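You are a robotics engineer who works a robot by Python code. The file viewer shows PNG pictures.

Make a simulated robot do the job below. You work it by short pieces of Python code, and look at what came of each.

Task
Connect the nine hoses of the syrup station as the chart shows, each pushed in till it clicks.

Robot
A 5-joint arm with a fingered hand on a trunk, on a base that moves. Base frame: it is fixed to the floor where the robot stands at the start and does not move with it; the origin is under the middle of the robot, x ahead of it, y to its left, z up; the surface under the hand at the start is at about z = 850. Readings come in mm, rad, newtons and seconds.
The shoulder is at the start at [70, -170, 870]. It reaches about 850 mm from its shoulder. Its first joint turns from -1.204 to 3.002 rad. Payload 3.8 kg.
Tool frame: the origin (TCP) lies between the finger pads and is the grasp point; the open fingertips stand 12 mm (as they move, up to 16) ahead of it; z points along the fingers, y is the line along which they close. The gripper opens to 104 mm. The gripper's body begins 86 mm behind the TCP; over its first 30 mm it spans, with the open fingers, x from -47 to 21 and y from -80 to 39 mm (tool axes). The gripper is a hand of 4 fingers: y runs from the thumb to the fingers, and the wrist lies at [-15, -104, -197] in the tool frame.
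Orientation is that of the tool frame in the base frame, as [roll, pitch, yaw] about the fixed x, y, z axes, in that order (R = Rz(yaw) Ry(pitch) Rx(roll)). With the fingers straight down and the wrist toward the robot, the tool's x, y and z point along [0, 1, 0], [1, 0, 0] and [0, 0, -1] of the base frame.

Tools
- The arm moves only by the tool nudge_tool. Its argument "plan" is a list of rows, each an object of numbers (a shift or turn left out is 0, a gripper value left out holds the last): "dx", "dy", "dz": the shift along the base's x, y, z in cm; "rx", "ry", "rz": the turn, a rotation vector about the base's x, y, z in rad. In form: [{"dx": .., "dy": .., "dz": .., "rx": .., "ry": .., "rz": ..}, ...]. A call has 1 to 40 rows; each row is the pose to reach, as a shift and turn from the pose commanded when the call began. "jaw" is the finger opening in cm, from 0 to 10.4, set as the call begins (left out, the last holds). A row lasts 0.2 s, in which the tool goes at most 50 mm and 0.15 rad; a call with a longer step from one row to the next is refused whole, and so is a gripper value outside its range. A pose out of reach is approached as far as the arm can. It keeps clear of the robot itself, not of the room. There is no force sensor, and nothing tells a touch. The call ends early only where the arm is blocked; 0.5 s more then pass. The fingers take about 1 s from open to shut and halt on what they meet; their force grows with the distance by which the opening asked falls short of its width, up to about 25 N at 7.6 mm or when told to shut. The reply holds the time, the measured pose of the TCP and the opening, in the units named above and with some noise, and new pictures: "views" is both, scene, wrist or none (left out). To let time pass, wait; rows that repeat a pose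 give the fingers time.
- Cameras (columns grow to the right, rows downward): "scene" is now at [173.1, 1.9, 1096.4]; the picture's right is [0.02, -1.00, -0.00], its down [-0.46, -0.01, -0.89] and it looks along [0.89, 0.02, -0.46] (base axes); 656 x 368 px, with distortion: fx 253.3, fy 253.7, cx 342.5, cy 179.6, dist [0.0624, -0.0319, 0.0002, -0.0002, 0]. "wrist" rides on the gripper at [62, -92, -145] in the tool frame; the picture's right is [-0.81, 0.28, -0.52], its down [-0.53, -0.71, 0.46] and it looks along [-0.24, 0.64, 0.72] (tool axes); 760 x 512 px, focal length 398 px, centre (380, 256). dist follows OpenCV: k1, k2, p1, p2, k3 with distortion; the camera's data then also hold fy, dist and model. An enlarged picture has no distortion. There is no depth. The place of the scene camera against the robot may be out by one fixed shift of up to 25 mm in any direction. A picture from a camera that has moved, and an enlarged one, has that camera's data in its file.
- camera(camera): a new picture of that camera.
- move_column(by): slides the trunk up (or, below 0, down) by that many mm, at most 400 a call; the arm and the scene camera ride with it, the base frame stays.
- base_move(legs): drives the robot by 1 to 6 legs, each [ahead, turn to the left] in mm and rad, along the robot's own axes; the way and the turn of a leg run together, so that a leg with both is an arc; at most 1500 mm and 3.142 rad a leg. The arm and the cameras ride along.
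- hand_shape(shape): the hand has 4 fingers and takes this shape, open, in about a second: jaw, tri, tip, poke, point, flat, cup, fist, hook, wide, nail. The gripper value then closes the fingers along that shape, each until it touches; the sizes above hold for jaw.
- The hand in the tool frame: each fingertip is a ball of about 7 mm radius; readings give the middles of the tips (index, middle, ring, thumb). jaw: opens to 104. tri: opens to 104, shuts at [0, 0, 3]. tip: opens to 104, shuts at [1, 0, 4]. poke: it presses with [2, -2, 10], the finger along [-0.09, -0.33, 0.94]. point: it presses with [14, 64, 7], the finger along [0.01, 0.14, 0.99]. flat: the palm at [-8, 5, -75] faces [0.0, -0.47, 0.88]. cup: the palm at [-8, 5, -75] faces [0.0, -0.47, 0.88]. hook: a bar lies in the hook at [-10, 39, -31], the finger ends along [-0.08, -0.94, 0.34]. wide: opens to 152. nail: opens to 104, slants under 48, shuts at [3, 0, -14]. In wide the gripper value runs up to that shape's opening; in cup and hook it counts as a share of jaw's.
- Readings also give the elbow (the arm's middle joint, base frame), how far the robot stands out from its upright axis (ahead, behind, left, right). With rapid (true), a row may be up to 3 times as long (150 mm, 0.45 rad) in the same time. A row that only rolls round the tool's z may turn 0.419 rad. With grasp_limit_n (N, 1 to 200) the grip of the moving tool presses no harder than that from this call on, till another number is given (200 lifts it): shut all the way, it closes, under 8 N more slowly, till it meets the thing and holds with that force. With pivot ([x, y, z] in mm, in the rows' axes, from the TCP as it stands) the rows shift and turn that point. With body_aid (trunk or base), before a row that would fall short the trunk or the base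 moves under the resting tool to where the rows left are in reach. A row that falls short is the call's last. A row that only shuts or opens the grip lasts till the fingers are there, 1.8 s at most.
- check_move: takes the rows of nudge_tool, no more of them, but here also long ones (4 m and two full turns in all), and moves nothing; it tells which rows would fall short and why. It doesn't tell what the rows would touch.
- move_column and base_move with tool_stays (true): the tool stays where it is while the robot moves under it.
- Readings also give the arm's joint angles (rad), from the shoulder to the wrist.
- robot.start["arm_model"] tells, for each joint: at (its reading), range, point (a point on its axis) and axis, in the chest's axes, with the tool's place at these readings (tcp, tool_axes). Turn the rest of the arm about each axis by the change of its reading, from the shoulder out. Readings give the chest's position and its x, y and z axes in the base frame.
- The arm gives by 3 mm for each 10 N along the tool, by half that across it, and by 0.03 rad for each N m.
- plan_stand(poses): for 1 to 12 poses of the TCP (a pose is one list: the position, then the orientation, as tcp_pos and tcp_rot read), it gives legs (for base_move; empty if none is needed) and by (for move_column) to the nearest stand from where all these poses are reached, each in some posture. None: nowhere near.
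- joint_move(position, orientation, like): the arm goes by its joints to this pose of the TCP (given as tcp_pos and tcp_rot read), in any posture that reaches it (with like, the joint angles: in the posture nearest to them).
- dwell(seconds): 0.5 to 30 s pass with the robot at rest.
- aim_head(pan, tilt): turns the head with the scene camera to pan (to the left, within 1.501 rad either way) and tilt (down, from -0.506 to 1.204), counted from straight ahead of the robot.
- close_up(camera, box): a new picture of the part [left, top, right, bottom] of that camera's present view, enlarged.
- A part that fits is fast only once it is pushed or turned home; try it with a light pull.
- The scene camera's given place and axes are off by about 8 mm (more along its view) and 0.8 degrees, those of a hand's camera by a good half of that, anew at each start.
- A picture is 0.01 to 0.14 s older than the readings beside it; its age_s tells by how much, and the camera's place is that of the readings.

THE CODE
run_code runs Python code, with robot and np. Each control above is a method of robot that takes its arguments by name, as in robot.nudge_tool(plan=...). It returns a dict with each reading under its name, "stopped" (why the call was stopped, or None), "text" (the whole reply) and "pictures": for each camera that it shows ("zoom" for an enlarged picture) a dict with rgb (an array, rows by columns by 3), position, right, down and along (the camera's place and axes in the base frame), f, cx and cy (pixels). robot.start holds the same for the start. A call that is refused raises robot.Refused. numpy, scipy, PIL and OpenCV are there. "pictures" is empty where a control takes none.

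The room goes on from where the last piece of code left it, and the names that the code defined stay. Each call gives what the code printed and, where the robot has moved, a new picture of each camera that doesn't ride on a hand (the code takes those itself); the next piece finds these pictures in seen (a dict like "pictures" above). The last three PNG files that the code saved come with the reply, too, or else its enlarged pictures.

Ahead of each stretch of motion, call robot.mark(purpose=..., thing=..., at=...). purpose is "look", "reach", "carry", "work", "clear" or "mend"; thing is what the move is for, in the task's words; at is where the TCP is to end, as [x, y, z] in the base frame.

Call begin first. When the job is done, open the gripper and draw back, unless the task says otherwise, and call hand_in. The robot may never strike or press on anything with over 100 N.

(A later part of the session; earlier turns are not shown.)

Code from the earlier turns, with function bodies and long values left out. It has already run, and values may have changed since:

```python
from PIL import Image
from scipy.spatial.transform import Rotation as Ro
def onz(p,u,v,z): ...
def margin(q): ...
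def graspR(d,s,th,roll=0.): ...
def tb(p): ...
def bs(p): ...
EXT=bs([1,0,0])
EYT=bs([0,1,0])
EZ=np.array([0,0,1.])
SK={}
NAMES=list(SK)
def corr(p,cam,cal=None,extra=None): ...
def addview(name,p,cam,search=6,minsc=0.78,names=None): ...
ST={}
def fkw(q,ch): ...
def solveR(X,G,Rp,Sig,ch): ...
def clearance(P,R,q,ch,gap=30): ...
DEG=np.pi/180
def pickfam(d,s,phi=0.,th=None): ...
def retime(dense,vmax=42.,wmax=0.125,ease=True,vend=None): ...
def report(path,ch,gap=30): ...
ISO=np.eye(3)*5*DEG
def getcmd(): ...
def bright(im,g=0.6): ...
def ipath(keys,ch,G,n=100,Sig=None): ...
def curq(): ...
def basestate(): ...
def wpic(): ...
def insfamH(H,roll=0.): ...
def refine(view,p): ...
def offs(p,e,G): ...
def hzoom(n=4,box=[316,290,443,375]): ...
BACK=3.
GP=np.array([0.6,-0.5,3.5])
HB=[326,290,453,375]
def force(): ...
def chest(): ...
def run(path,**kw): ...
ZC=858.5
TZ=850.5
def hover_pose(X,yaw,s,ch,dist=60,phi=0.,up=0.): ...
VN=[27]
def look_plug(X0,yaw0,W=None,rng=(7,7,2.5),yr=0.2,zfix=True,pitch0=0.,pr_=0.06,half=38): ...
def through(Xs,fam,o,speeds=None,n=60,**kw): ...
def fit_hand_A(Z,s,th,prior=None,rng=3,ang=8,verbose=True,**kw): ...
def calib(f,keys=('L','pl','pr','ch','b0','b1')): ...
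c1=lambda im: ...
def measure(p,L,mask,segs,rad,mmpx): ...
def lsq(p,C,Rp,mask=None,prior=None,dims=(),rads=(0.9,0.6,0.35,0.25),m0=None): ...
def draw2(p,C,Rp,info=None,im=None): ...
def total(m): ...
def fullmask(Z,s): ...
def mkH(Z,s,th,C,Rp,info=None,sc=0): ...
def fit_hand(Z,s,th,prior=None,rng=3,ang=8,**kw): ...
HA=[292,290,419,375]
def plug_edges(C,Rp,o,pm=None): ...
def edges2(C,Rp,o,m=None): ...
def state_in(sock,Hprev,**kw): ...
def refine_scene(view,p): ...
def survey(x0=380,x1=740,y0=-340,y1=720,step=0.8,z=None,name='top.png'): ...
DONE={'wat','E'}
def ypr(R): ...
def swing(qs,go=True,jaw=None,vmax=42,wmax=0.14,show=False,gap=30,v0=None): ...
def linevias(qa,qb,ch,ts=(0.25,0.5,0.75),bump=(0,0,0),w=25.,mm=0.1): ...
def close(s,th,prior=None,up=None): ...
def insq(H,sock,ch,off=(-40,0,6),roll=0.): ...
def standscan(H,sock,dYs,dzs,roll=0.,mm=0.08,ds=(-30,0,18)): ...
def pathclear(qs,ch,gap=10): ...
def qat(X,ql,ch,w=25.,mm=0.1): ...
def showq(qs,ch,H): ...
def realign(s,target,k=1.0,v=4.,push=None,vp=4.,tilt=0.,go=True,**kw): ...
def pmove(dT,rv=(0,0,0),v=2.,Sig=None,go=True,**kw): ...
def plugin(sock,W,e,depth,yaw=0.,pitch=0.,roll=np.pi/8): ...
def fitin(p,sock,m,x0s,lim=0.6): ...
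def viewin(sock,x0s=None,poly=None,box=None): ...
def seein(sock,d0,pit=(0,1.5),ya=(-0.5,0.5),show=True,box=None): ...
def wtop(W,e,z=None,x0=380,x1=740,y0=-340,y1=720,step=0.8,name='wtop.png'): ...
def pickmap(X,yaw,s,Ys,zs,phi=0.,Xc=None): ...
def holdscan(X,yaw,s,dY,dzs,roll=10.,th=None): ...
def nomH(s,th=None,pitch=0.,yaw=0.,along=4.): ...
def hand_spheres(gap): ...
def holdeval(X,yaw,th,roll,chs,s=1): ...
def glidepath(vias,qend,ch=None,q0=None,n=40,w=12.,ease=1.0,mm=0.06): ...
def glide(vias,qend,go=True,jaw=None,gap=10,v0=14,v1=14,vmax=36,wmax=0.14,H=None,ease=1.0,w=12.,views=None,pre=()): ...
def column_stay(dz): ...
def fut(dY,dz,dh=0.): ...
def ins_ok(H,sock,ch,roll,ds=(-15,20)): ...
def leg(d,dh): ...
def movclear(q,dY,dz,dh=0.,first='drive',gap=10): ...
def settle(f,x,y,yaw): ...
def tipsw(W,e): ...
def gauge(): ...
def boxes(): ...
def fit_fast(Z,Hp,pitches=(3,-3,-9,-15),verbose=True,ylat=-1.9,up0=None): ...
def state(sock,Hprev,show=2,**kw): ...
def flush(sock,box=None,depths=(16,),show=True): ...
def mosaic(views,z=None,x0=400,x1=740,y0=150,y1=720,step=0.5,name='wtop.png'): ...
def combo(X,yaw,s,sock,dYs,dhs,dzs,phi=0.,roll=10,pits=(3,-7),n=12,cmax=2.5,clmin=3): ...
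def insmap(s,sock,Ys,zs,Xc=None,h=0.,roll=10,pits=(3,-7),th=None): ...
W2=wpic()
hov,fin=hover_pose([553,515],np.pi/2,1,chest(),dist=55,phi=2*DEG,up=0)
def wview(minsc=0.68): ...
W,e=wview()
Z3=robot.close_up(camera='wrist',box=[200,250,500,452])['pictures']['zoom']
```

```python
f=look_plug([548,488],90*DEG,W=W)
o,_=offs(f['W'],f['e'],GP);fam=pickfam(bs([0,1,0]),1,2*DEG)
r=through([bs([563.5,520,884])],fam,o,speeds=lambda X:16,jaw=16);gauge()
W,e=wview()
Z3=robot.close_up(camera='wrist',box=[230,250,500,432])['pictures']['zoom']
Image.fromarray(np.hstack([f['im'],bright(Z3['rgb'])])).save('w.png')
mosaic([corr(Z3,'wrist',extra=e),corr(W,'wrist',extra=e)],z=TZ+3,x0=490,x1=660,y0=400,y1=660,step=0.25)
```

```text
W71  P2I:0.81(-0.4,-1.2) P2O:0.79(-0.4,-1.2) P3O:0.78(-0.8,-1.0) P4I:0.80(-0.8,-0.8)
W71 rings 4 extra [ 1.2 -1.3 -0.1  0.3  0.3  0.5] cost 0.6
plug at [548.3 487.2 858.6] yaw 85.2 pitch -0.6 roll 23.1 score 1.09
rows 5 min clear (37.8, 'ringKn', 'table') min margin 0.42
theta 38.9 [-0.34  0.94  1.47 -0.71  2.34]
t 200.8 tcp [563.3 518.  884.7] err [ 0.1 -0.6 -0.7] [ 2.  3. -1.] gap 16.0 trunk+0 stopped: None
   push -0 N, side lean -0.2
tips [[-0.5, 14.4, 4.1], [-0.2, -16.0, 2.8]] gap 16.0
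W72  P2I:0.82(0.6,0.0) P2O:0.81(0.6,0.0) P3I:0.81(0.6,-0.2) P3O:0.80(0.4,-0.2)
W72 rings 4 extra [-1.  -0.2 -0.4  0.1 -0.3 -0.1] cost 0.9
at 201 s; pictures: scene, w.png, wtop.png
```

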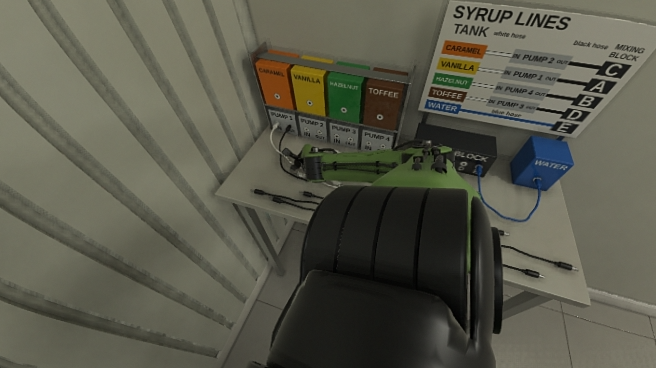

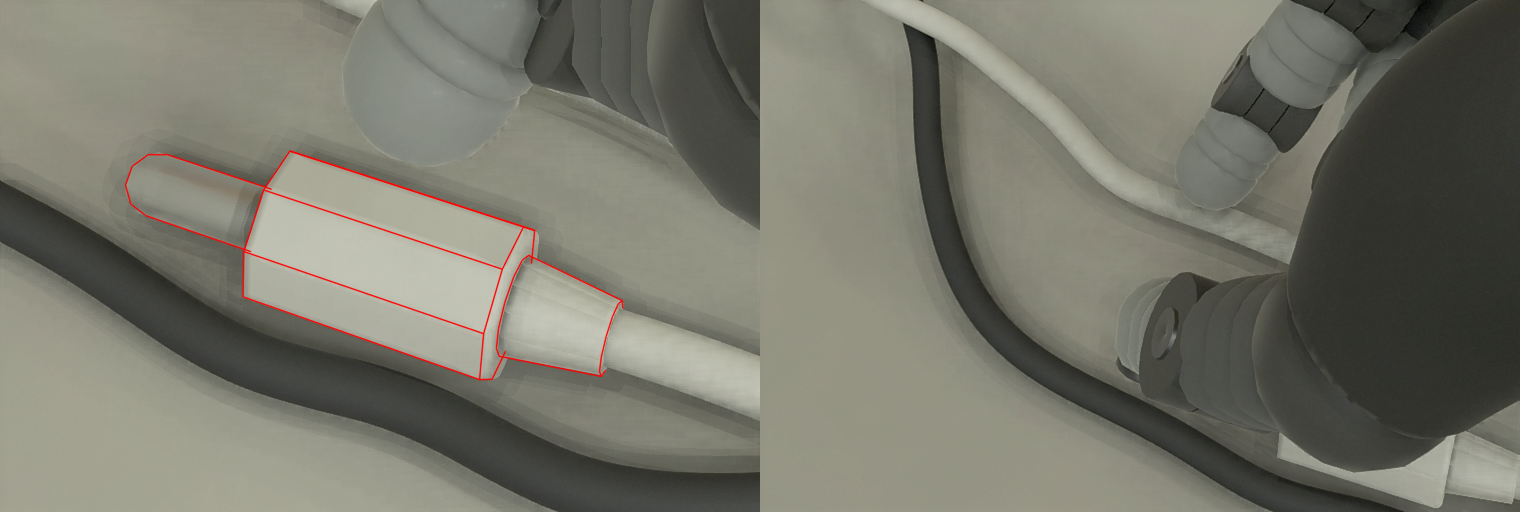

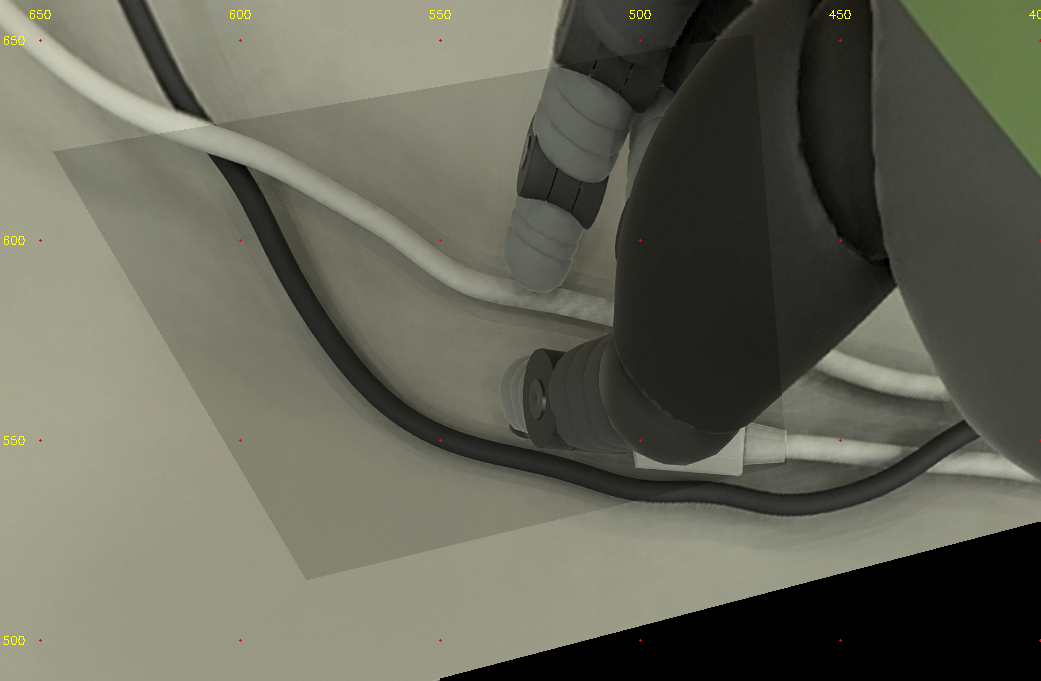

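```python
o,_=offs(W,e,GP);print(tb(o))
d=bs([np.cos(85.2*DEG),np.sin(85.2*DEG),0]);fam=pickfam(d,1,2*DEG,th=32*DEG)
r=through([bs([564.5,527,872]),bs([564.5,530,861.5])],fam,o,speeds=lambda X:8,jaw=7);gauge()
W,e=wview();print(np.round(tipsw(W,e),1))
Z3=robot.close_up(camera='wrist',box=[260,250,500,412])['pictures']['zoom']
Image.fromarray(bright(Z3['rgb'])).save('w.png')
```

```text
[ 0.687 -2.08  -0.089]
rows 5 min clear (18.9, 'ringKn', 'table') min margin 0.68
theta 35.7 [-0.2   0.83  1.38 -0.82  2.21]
t 202.2 tcp [564.9 527.1 864.2] err [ 0.7 -2.4  0.1] [ 1. -1. -3.] gap 6.7 trunk+0 stopped: None
   push 1 N, side lean -0.1
tips [[0.5, 10.2, 4.2], [0.6, -12.3, 2.8]] gap 6.7
W73  P2I:0.80(1.6,-1.4) P2O:0.80(1.4,-1.4) P3I:0.80(1.0,-1.4) P3O:0.79(0.8,-1.4)
W73 rings 4 extra [-0.5 -1.3 -1.1  0.8 -1.2  0.5] cost 0.9
[[575.6 529.4 860.5]
 [553.2 530.7 862.2]]
at 202 s; pictures: scene, w.png
```

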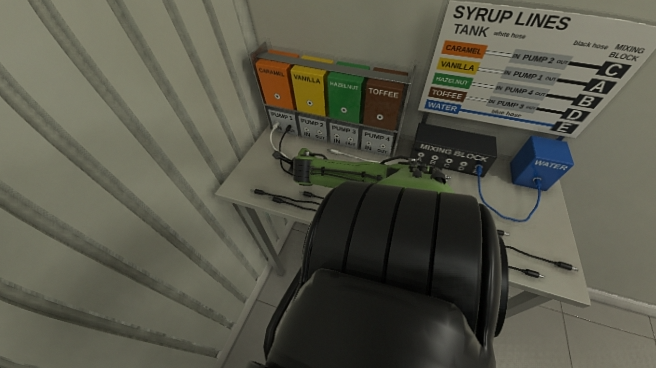

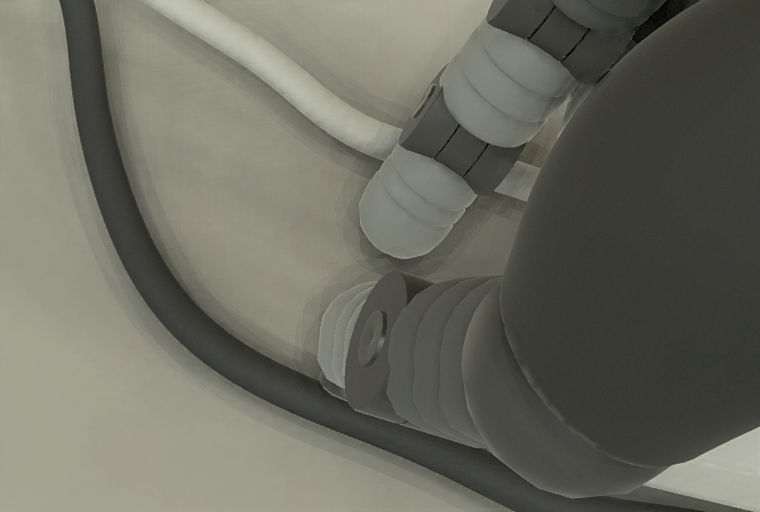

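```python
o,_=offs(W,e,GP);print(tb(o))
r=through([bs([554,528,860.8]),bs([550.5,520,860.8]),bs([549.2,503,860.8]),bs([547.9,484.2,860.5])],fam,o,speeds=lambda X:9,jaw=27);gauge()
f=look_plug([548.3,487.2],85.2*DEG,half=42);print(np.round(tipsw(f['W'],f['e']),1))
Image.fromarray(np.hstack([f['W']['rgb'],f['im']])).save('w.png')
```

```text
[ 1.166 -2.033 -0.209]
rows 8 min clear (18.9, 'ringKn', 'table') min margin 0.65
theta 33.7 [-0.39  0.91  1.54 -0.87  2.36]
t 204.2 tcp [547.  484.4 864.5] err [-0.1  0.7  1.2] [ 4.  1. -1.] gap 25.7 trunk+0 stopped: None
   push 0 N, side lean 0.2
tips [[0.3, 20.7, 3.4], [2.4, -19.9, 3.3]] gap 25.7
W74  P2I:0.83(0.8,0.4) P2O:0.82(1.0,0.4) P3I:0.82(1.2,0.6) P3O:0.82(1.2,0.6) P4I:0.83(1.4,0.8)
W74 rings 5 extra [ 1.1 -0.4 -0.9 -0.7 -0.8 -0.3] cost 1.0
plug at [553.6 485.2 858.8] yaw 82.2 pitch 2.0 roll 31.5 score 1.30
[[569.4 483.5 861.4]
 [529.2 488.7 863.9]]
at 204 s; pictures: scene, w.png
```

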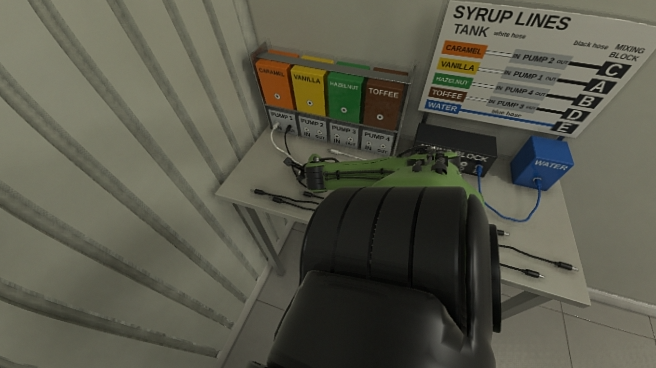

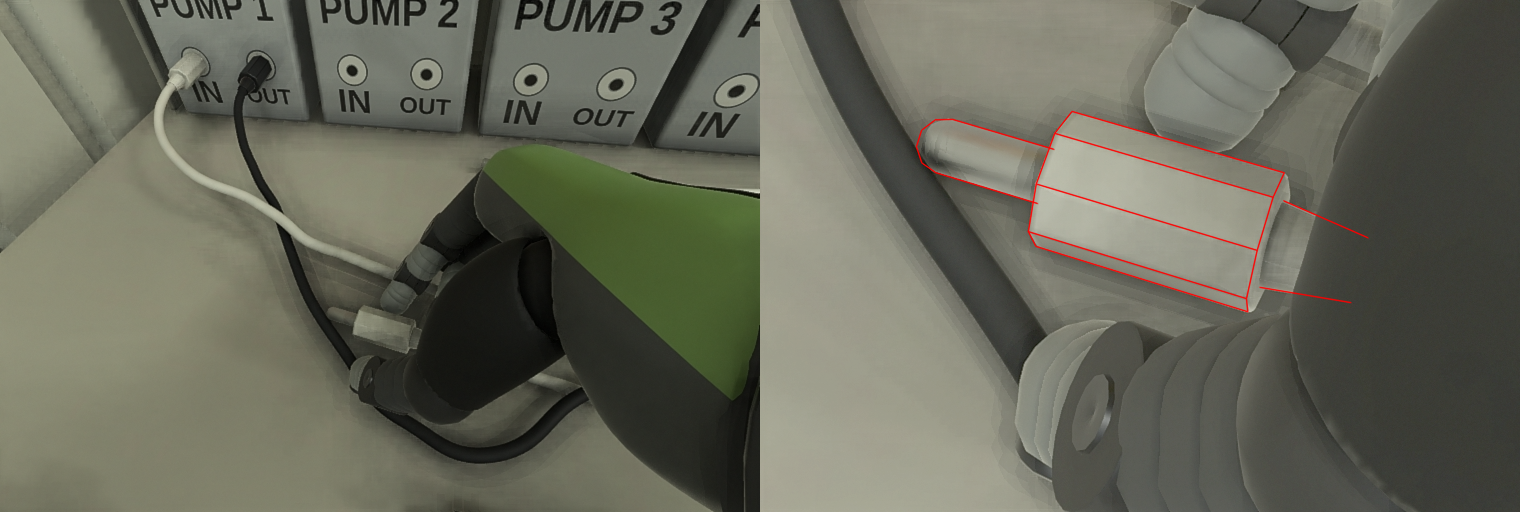

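```python
r=pmove([1,0,4.5],v=3,Sig=fam[1]);gauge()
f=look_plug([553.6,485.2],82.2*DEG,half=48);print(np.round(tipsw(f['W'],f['e']),1))
Image.fromarray(np.hstack([f['W']['rgb'],f['im']])).save('w.png')
mosaic([f['p'],f['pw']],z=TZ+3,x0=490,x1=660,y0=400,y1=660,step=0.25)
```

```text
u [-0.15 -0.07 -0.01] q [-0.41  0.93  1.56 -0.87  2.38] (25.8, 'idxDIP', 'table')
t 205.1 tcp [548.8 482.8 867.7] err [ 0.7 -1.  -0.1] [-2. -2. -1.] gap 27.5 trunk+0 stopped: None
   push -0 N, side lean -0.1
tips [[0.3, 20.7, 3.4], [-5.2, -24.8, 2.8]] gap 27.5
W75  P2I:0.83(-0.4,1.2) P2O:0.82(-0.2,1.2) P3I:0.83(0.0,1.4) P3O:0.81(0.0,1.4) P4I:0.83(0.2,1.4)
W75 rings 5 extra [ 0.7  0.5 -1.  -0.4  0.4 -0.8] cost 0.4
plug at [553.7 484.6 858.4] yaw 82.1 pitch 2.4 roll 22.6 score 1.39
[[570.2 481.3 864.8]
 [524.4 480.3 863.5]]
at 205 s; pictures: scene, w.png, wtop.png
```

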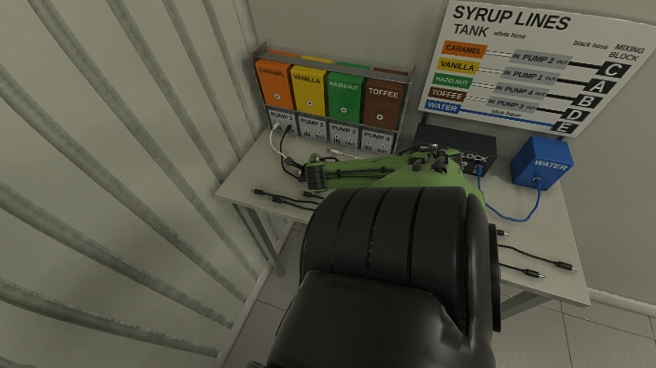

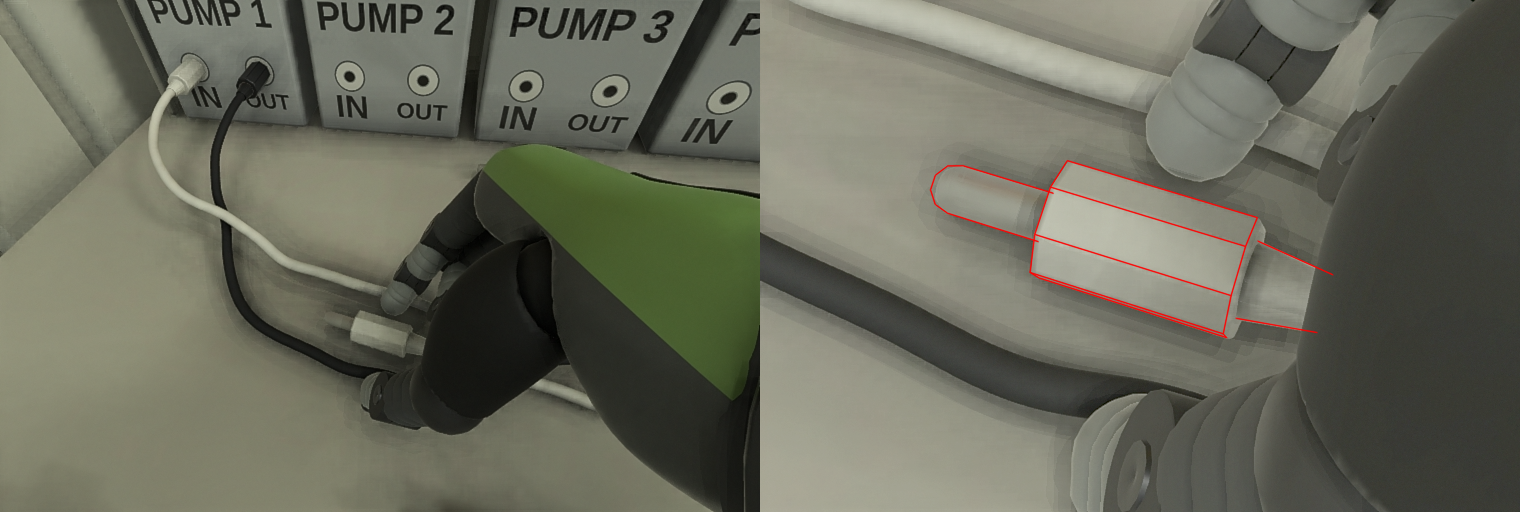

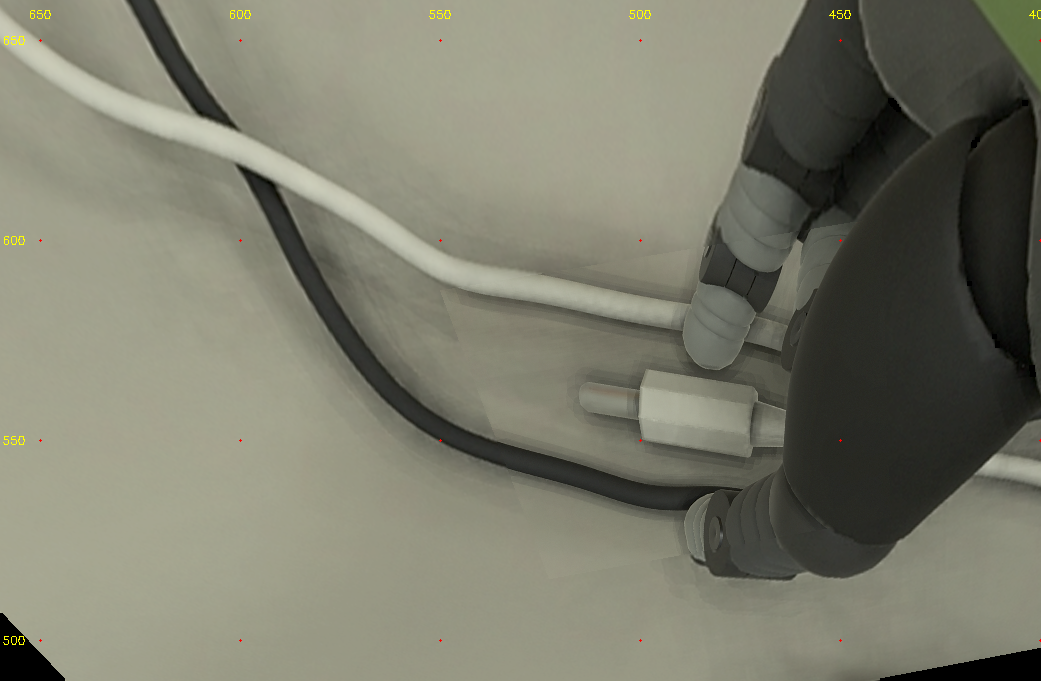

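```python
o,_=offs(f['W'],f['e'],GP);print(tb(o))
d=bs([np.cos(83*DEG),np.sin(83*DEG),0])
def famfix(d,s,phi,th):
    R=graspR(d,s,th,phi);return R,np.array([np.cross(EZ,d)*5*DEG,d*0.1*DEG,EZ*1.0*DEG]).T
famR=famfix(d,1,8.5*DEG,43*DEG)
for X in ([548.5,481.5,863.6],[557.5,480.5,863.4]):
    q=solveR(bs(X)-o,GP,*famR,chest());print(q['u'].round(2),q['q'].round(2),'theta',np.arcsin(q['R'][:,2]@d)/DEG,clearance(q['P'],q['R'],q['q'],chest(),27),[tb(q['P']+o+q['R']@np.array(t_)).round(1) for t_ in ([0.3,20.7,3.4],[0,-22,2.7])])
```

```text
[ 1.336 -2.805  0.263]
[0.36 0.01 0.01] [-0.46  0.95  1.53 -0.74  2.58] theta 41.21041310327479 (15.6, 'ringKn', 'table') [array([569.2, 478.6, 860.3]), array([527.3, 483.2, 867. ])]
[0.26 0.   0.01] [-0.46  0.95  1.5  -0.7   2.59] theta 41.70327501318933 (15.0, 'ringKn', 'table') [array([578.2, 477.6, 860.1]), array([536.3, 482.2, 866.8])]
at 205 s; pictures: none, as the robot has not moved
```

```python
r=through([bs([548.3,481.8,863.8])],famR,o,speeds=lambda X:6);gauge()
W,e=wview();print(np.round(tipsw(W,e),1))
Z3=robot.close_up(camera='wrist',box=[290,270,480,440])['pictures']['zoom']
Image.fromarray(bright(Z3['rgb'])).save('w.png')
```

```text
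rows 2 min clear (15.2, 'ringKn', 'table') min margin 0.42
theta 39.7 [-0.46  0.95  1.54 -0.74  2.58]
t 206.0 tcp [548.6 481.9 865.2] err [ 1.1  0.2 -0.5] [ 0.  2. -1.] gap 27.2 trunk+0 stopped: None
   push -0 N, side lean -0.1
tips [[0.3, 20.7, 3.4], [0.3, -22.2, 3.5]] gap 27.2
W76  P2I:0.82(0.6,-0.2) P2O:0.81(0.6,-0.4) P3I:0.81(0.4,-0.4) P3O:0.79(0.2,-0.6) P4I:0.71(0.6,-1.2)
W76 rings 5 extra [-3.5  0.3 -0.8  0.   0.2  0.4] cost 6.1
[[568.6 480.3 861.1]
 [526.5 485.9 867.3]]
at 206 s; pictures: scene, w.png
```

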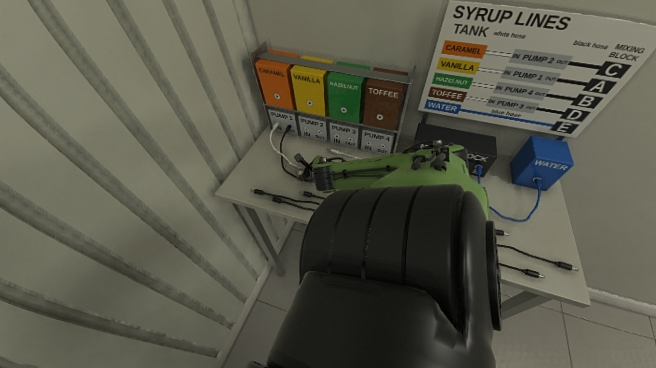

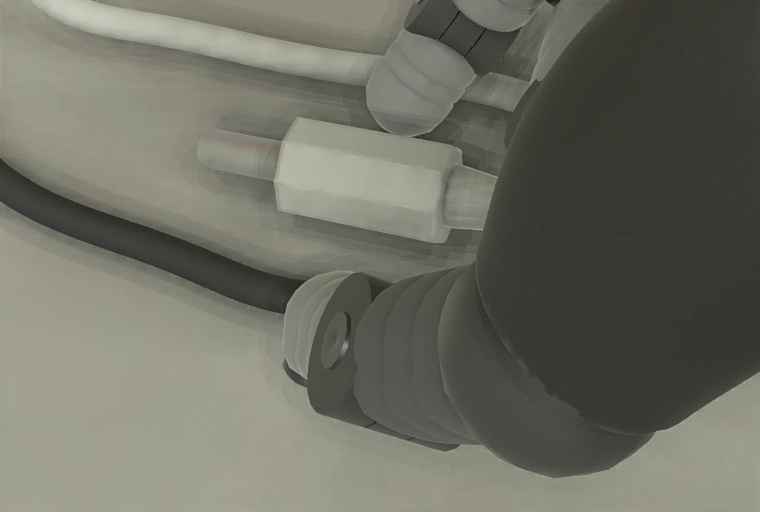

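```python
o,_=offs(W,e,GP);o=np.array([1.2*EXT-2.3*EYT+0.3*EZ])[0]
d2=bs([np.cos(80*DEG),np.sin(80*DEG),0]);famF=famfix(d2,1,3.5*DEG,35*DEG)
ch=chest();Pc,Rc=getcmd();ks=[(Pc+Rc@GP,Rc)]
for X,fm in (([556,481.3,863.4],famR),([564.5,480.5,863.2],famR),([565,480.2,860.2],famF)):
    q=solveR(bs(X)-o,GP,*fm,ch);ks.append((q['X'],q['R']));print('theta %.1f'%(np.arcsin(q['R'][:,2]@d2)/DEG),q['u'].round(2))
dense=ipath(ks,ch,GP,n=40,Sig=famF[1]);path=retime(dense,vmax=6,wmax=0.06);report(path,ch,22)
th=np.arcsin(q['R'][:,2]@d2)
run(path,jaw=22);gauge()
f=look_plug([563,483.5],79*DEG,half=42);print(np.round(tipsw(f['W'],f['e']),1))
Image.fromarray(np.hstack([f['W']['rgb'],f['im']])).save('w.png')
```

```text
theta 41.1 [0.28 0.01 0.01]
theta 41.6 [0.18 0.   0.  ]
theta 36.4 [-0.28 -0.01 -0.01]
rows 7 min clear (15.6, 'ringKn', 'table') min margin 0.41
t 207.9 tcp [562.5 479.  863.8] err [-1.5 -0.9  1.5] [ 2.  1. -1.] gap 22.6 trunk+0 stopped: None
   push 3 N, side lean -0.2
tips [[-1.0, 17.5, 3.7], [-0.2, -19.3, 2.7]] gap 22.6
W77  P2I:0.82(0.0,-0.4) P2O:0.80(0.2,-0.4) P3I:0.82(0.0,-0.2) P3O:0.81(0.0,-0.2) P4I:0.82(0.0,-0.2)
W77 rings 5 extra [ 0.6  0.1 -0.7  0.1  0.1  0.3] cost 0.8
plug at [560.6 483.3 859.3] yaw 78.8 pitch -0.4 roll 31.2 score 0.92
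[[581.8 476.2 858.5]
 [545.8 482.6 862.1]]
at 208 s; pictures: scene, w.png
```

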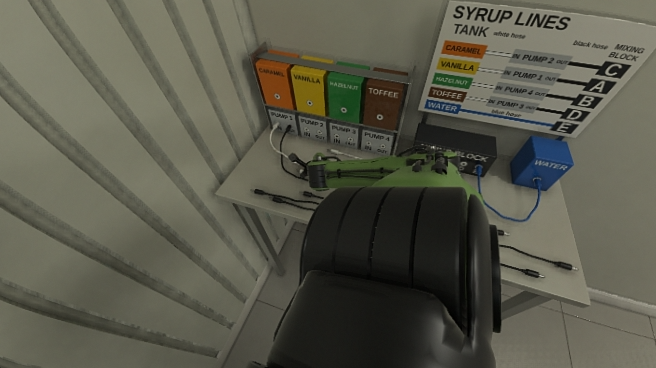

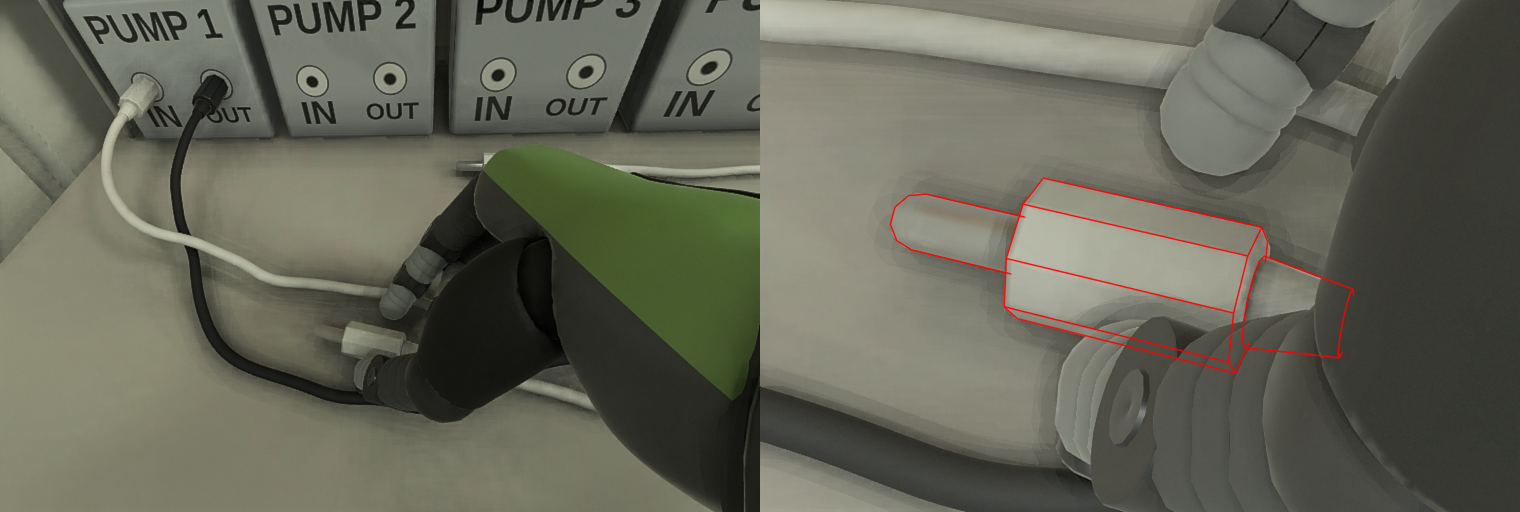

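```python
def shut(s,th,dT=(0,0,0),n=4,prior=None):
    Pc,Rc=getcmd();q=solveR(Pc+Rc@GP+bs(dT),GP,Rc,ISO,chest())
    run([q]*n,jaw=0);gauge()
    Z=hzoom(1,HB if s<0 else HA)
    H=fit_hand(Z,s,th,prior=np.array([BACK,1.2 if s>0 else -2,-0.5,0,0,0.]) if prior is None else prior,rng=3,ang=7)
    Image.fromarray(np.hstack([H['im'],bright(Z['rgb'])])).save('w.png');return H
H=shut(1,th,dT=(-0.5,0.5,0))
```

```text
t 209.7 tcp [561.8 479.1 863.1] err [-1.7 -1.3  0.8] [ 1.  3. -1.] gap 3.7 trunk+0 stopped: None
   push 3 N, side lean -0.3
tips [[1.3, 10.7, 4.6], [0.2, -12.3, 3.0]] gap 3.7
in hand: along,side,up [ 2.43  1.05 -1.13] pitch,yaw,roll [ 0.2 -0.2  1.2] score 1.15 cost 5.7 n 18 tip [25.2 -1.5 23.1] spread 0.0 coarse [25.7 -1.3 23.8]
at 210 s; pictures: scene, w.png
```

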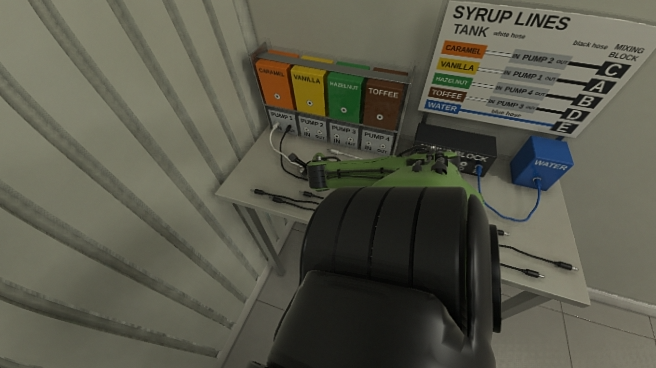

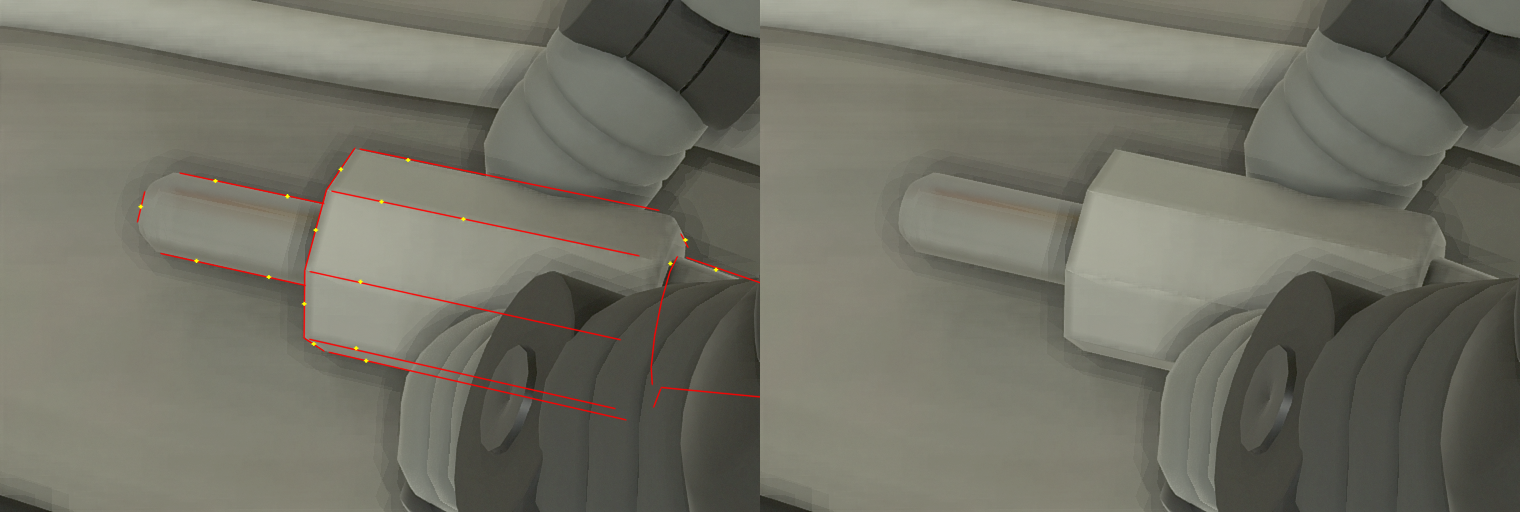

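```python
Pc,Rc=getcmd();q=solveR(Pc+Rc@GP,GP,Rc,ISO,chest())
run([q]*2,jaw=10.5);gauge()
Z=hzoom(1,HA);H=fit_fast(Z,H,pitches=(2,-2))
Image.fromarray(np.hstack([H['im'],bright(Z['rgb'])])).save('w.png')
```

```text
t 210.9 tcp [562.5 479.9 862.1] err [-0.9 -0.4 -0.2] [ 0.  4. -1.] gap 12.9 trunk+0 stopped: None
   push 2 N, side lean 0.0
tips [[0.9, 12.7, 4.0], [0.3, -14.9, 2.7]] gap 12.9
in hand: along,side,up [ 2.34  0.42 -2.03] pitch,yaw,roll [-0.6 -1.   0.7] merit 15.2 cost 1.6 n 20 tip [24.8 -0.4 23.5] others [np.float64(15.1), np.float64(15.0), np.float64(15.0), np.float64(12.1)]
at 211 s; pictures: scene, w.png
```

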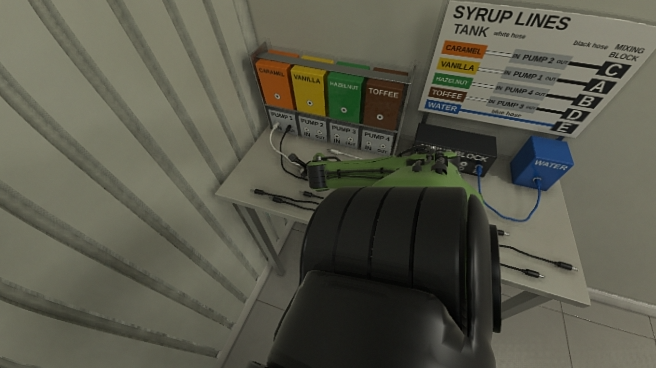

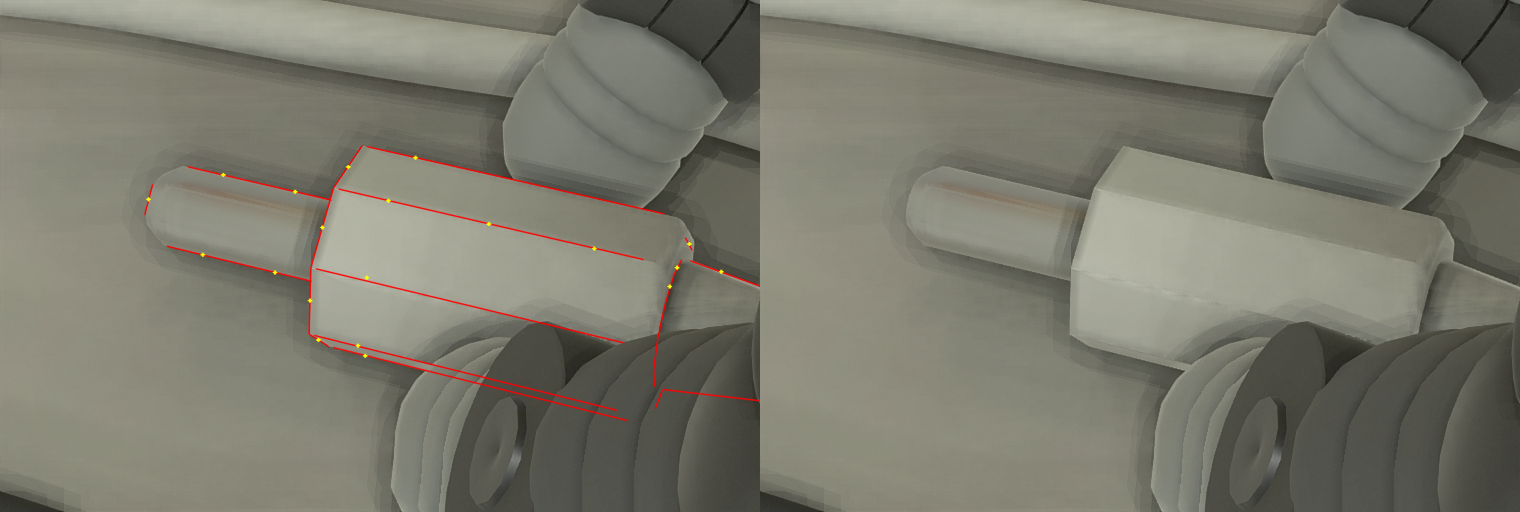

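```python
THING='white hose plug to PUMP 2 IN'
print(basestate())
for dY,dh in ((140,-10),(150,-10),(160,-10),(160,-7),(170,-5),(180,-5)):
    chf=fut(dY,0,dh*DEG);print(dY,dh,[ins_ok(nomH(1,H['th'],pitch=p_),'P2I',chf,12) for p_ in (0,-10)],tb(fkw(curq(),chf)[0]).round(0))
```

```text
(np.float64(-31.048611534800756), np.float64(101.29435434297925), np.float64(-0.001714406625458853))
140 -10 [{'roll': 19, 'q3': 0.84, 'm': 0.06, 'cl': (17.6, 'idxDIP', 'rack')}, {'roll': 14, 'q3': 0.6, 'm': 0.29, 'cl': (7.0, 'cam', 'rack')}] [633. 511. 862.]
150 -10 [{'roll': 17, 'q3': 0.86, 'm': 0.07, 'cl': (17.6, 'idxDIP', 'rack')}, {'roll': 12, 'q3': 0.63, 'm': 0.29, 'cl': (7.0, 'cam', 'rack')}] [634. 521. 862.]
160 -10 [{'roll': 16, 'q3': 0.88, 'm': 0.07, 'cl': (17.6, 'idxDIP', 'rack')}, {'roll': 11, 'q3': 0.66, 'm': 0.29, 'cl': (7.0, 'cam', 'rack')}] [635. 531. 862.]
160 -7 [{'roll': 12, 'q3': 0.81, 'm': 0.09, 'cl': (17.6, 'idxDIP', 'rack')}, {'roll': 8, 'q3': 0.57, 'm': 0.3, 'cl': (7.0, 'cam', 'rack')}] [616. 565. 862.]
170 -5 [{'roll': 8, 'q3': 0.77, 'm': 0.1, 'cl': (17.6, 'idxDIP', 'rack')}, {'roll': 5, 'q3': 0.53, 'm': 0.31, 'cl': (7.0, 'cam', 'rack')}] [602. 597. 862.]
180 -5 [{'roll': 6, 'q3': 0.79, 'm': 0.11, 'cl': (17.6, 'idxDIP', 'rack')}, {'roll': 3, 'q3': 0.56, 'm': 0.29, 'cl': (7.0, 'cam', 'rack')}] [603. 607. 862.]
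at 211 s; pictures: none, as the robot has not moved
```

```python
def settle_in(s,sock,kmax=1.0,tgt=-2.5):
    """line the pin up (as far as the arm's range allows)"""
    for k in (kmax,0.75*kmax,0.5*kmax,0.25*kmax,0):
        H=s['H'];Pc,Rc=getcmd();e=s['R']@H['e'];rv=np.cross(e,EXT)*k
        q=[solveR(Pc+Rc@H['tip']+bs(np.array([d_,0,0])-s['rel']),H['tip'],Ro.from_rotvec(rv).as_matrix()@Rc,insfamH(H)[1],chest()) for d_ in (tgt,20)]
        if None not in q and min(margin(x['q']) for x in q)>0.02 and q[1]['q'][2]>0.3 and min(clearance(x['P'],x['R'],x['q'],chest(),10)[0] for x in q)>(-1 if k else -99):return k
    return 0
d72=bs([np.cos(70*DEG),np.sin(70*DEG),0]);qA=solveR(bs([564,492,892]),GP,graspR(d72,1,H['th']+2*DEG,0),ISO,chest());showq([qA['q']],chest(),H)
dY,dh=150,-9.5*DEG
print(movclear(qA['q'],dY,0,dh))
robot.mark(purpose='carry',thing=THING,at=[float(v) for v in SK['P2I']-20*EXT])
r=glide([],qA['q'],v0=10,v1=14,vmax=20);gauge()
leg(dY,dh);gauge()
if ST['gap']>9:
    end=insq(H,'P2I',chest(),off=(-7,0,0.5),roll=12)
    r=glide([[660,535,897]],end['q'],vmax=26,v0=14,v1=9);gauge()
s=state('P2I',H,pitches=(3,-2,-7,-13))
```

```text
[-0.32  0.91  1.6  -1.13  2.52] GP [564. 492. 892.] plug dir [0.35 0.93 0.02] y [ 0.94 -0.34 -0.03] (52.0, 'idxDIP', 'table')
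(52.0, 'idxDIP', 'table')
rows 3 min clear (34.6, 'idxDIP', 'table') min margin 0.49
t 212.2 tcp [564.  488.2 894. ] err [ 0.3 -1.2 -0.5] [-4. -2. -1.] gap 11.4 trunk+0 stopped: None
   push -0 N, side lean -0.1
tips [[0.9, 12.7, 4.0], [-0.5, -13.8, 3.6]] gap 11.4
t 214.2 base [-15.668 251.764  -0.169] tcp [632.4 531.6 893.5] tcp-cmd (array([-0.4, -0.6, -1.9]), array([-2., -1.,  1.])) gap 11.4 None
tips [[0.9, 12.7, 4.0], [-0.5, -13.8, 3.6]] gap 11.4
rows 8 min clear (42.4, 'idxDIP', 'rack') min margin 0.10
t 216.7 tcp [688.6 536.9 900.2] err [-0.2 -1.1 -0.4] [-4.  5.  0.] gap 11.4 trunk+0 stopped: None
   push -0 N, side lean -0.1
tips [[1.0, 9.6, 3.0], [-0.4, -10.4, 2.3]] gap 11.4
in hand: along,side,up [ 1.88  1.34 -1.73] pitch,yaw,roll [-9.7 -1.9 12.2] merit 2.4 cost 0.0 n 14 tip [27.  -0.9 19. ] others [np.float64(2.4), np.float64(2.4), np.float64(2.4), np.float64(2.4)]
tip rel socket [-7.7 -3.4  4.4] yaw -3.0 tilt 8.3 tool-cmd [ 0.2 -2.6 -1. ] gap 11.4 tips [[1.0, 9.6, 3.0], [-0.4, -10.4, 2.3]] rings ['van', 'P2I', 'P2O', 'P3I', 'P3O', 'P4I'] extra [ 0.8 -1.7 -0.3 -0.1 -1.1  1. ]
at 217 s; pictures: scene, w.png
```

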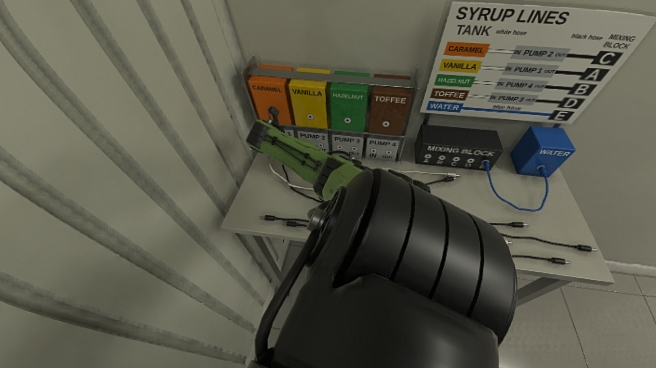

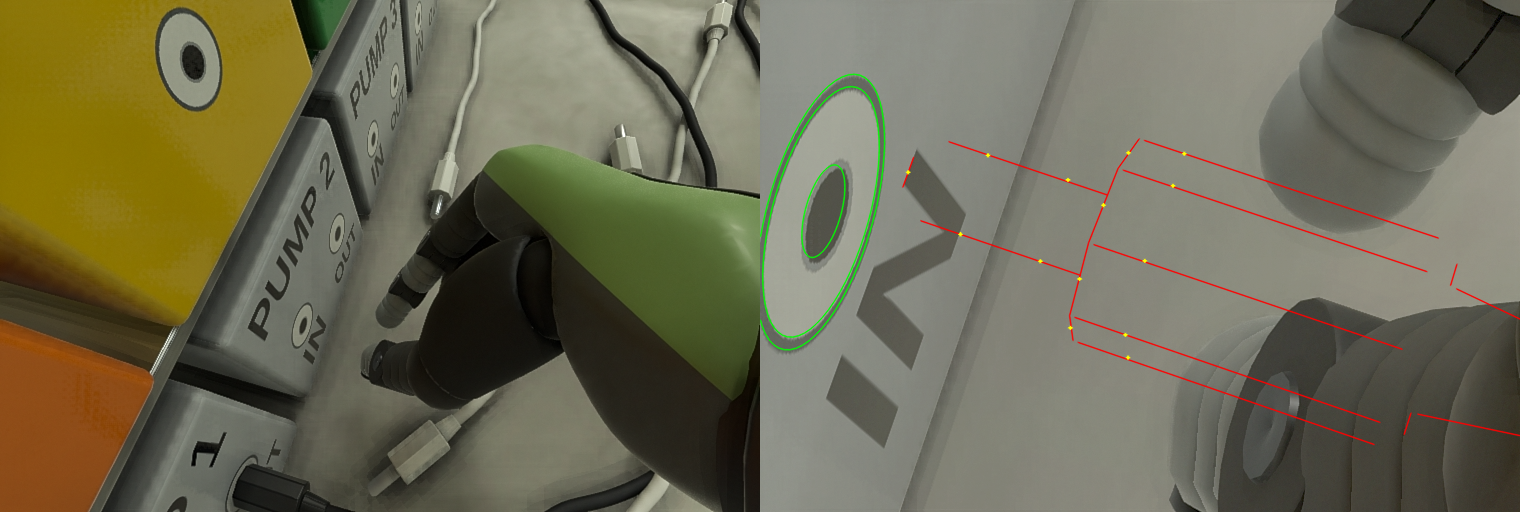

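```python
W,e=wview();pc=corr(W,'wrist',extra=e)
a=tb(onz(pc,418,450,ZC));b=tb(onz(pc,373,492,ZC));print(a,b,np.degrees(np.arctan2(*(b-a)[[1,0]])))
f=look_plug(a[:2],np.arctan2(*(b-a)[[1,0]]),W=W,half=40)
Image.fromarray(np.hstack([f['W']['rgb'],f['im']])).save('w.png')
mosaic([pc],z=TZ+4,x0=480,x1=740,y0=250,y1=660,step=0.4)
tl=survey()
```

```text
W79  van:0.79(1.0,-1.2) P2I:0.78(0.8,-1.8) P2O:0.77(0.6,-1.8) P3I:0.78(0.2,-1.6) P3O:0.78(0.0,-1.6) P4I:0.76(-0.2,-1.6)
W79 rings 6 extra [ 0.8 -1.7 -0.3 -0.1 -1.1  1. ] cost 1.6
[666.793 576.512 858.5  ] [682.885 599.178 858.5  ] 54.627405457100004
W80  van:0.79(1.0,-1.2) P2I:0.78(0.8,-1.8) P3I:0.78(0.2,-1.6)
W80 rings 3 extra [ 0.9 -1.7 -0.7 -0.1 -1.1  1.1] cost 1.4
plug at [666.3 577.  858.6] yaw 51.1 pitch 0.5 roll 20.8 score 0.52
survey rings 9 [-0.6 -1.  -0.4  2.9 -0.5 -0.6] pixel->table: X=740-0.8*v, Y=720-0.8*u
at 217 s; pictures: w.png, wtop.png, top.png
```

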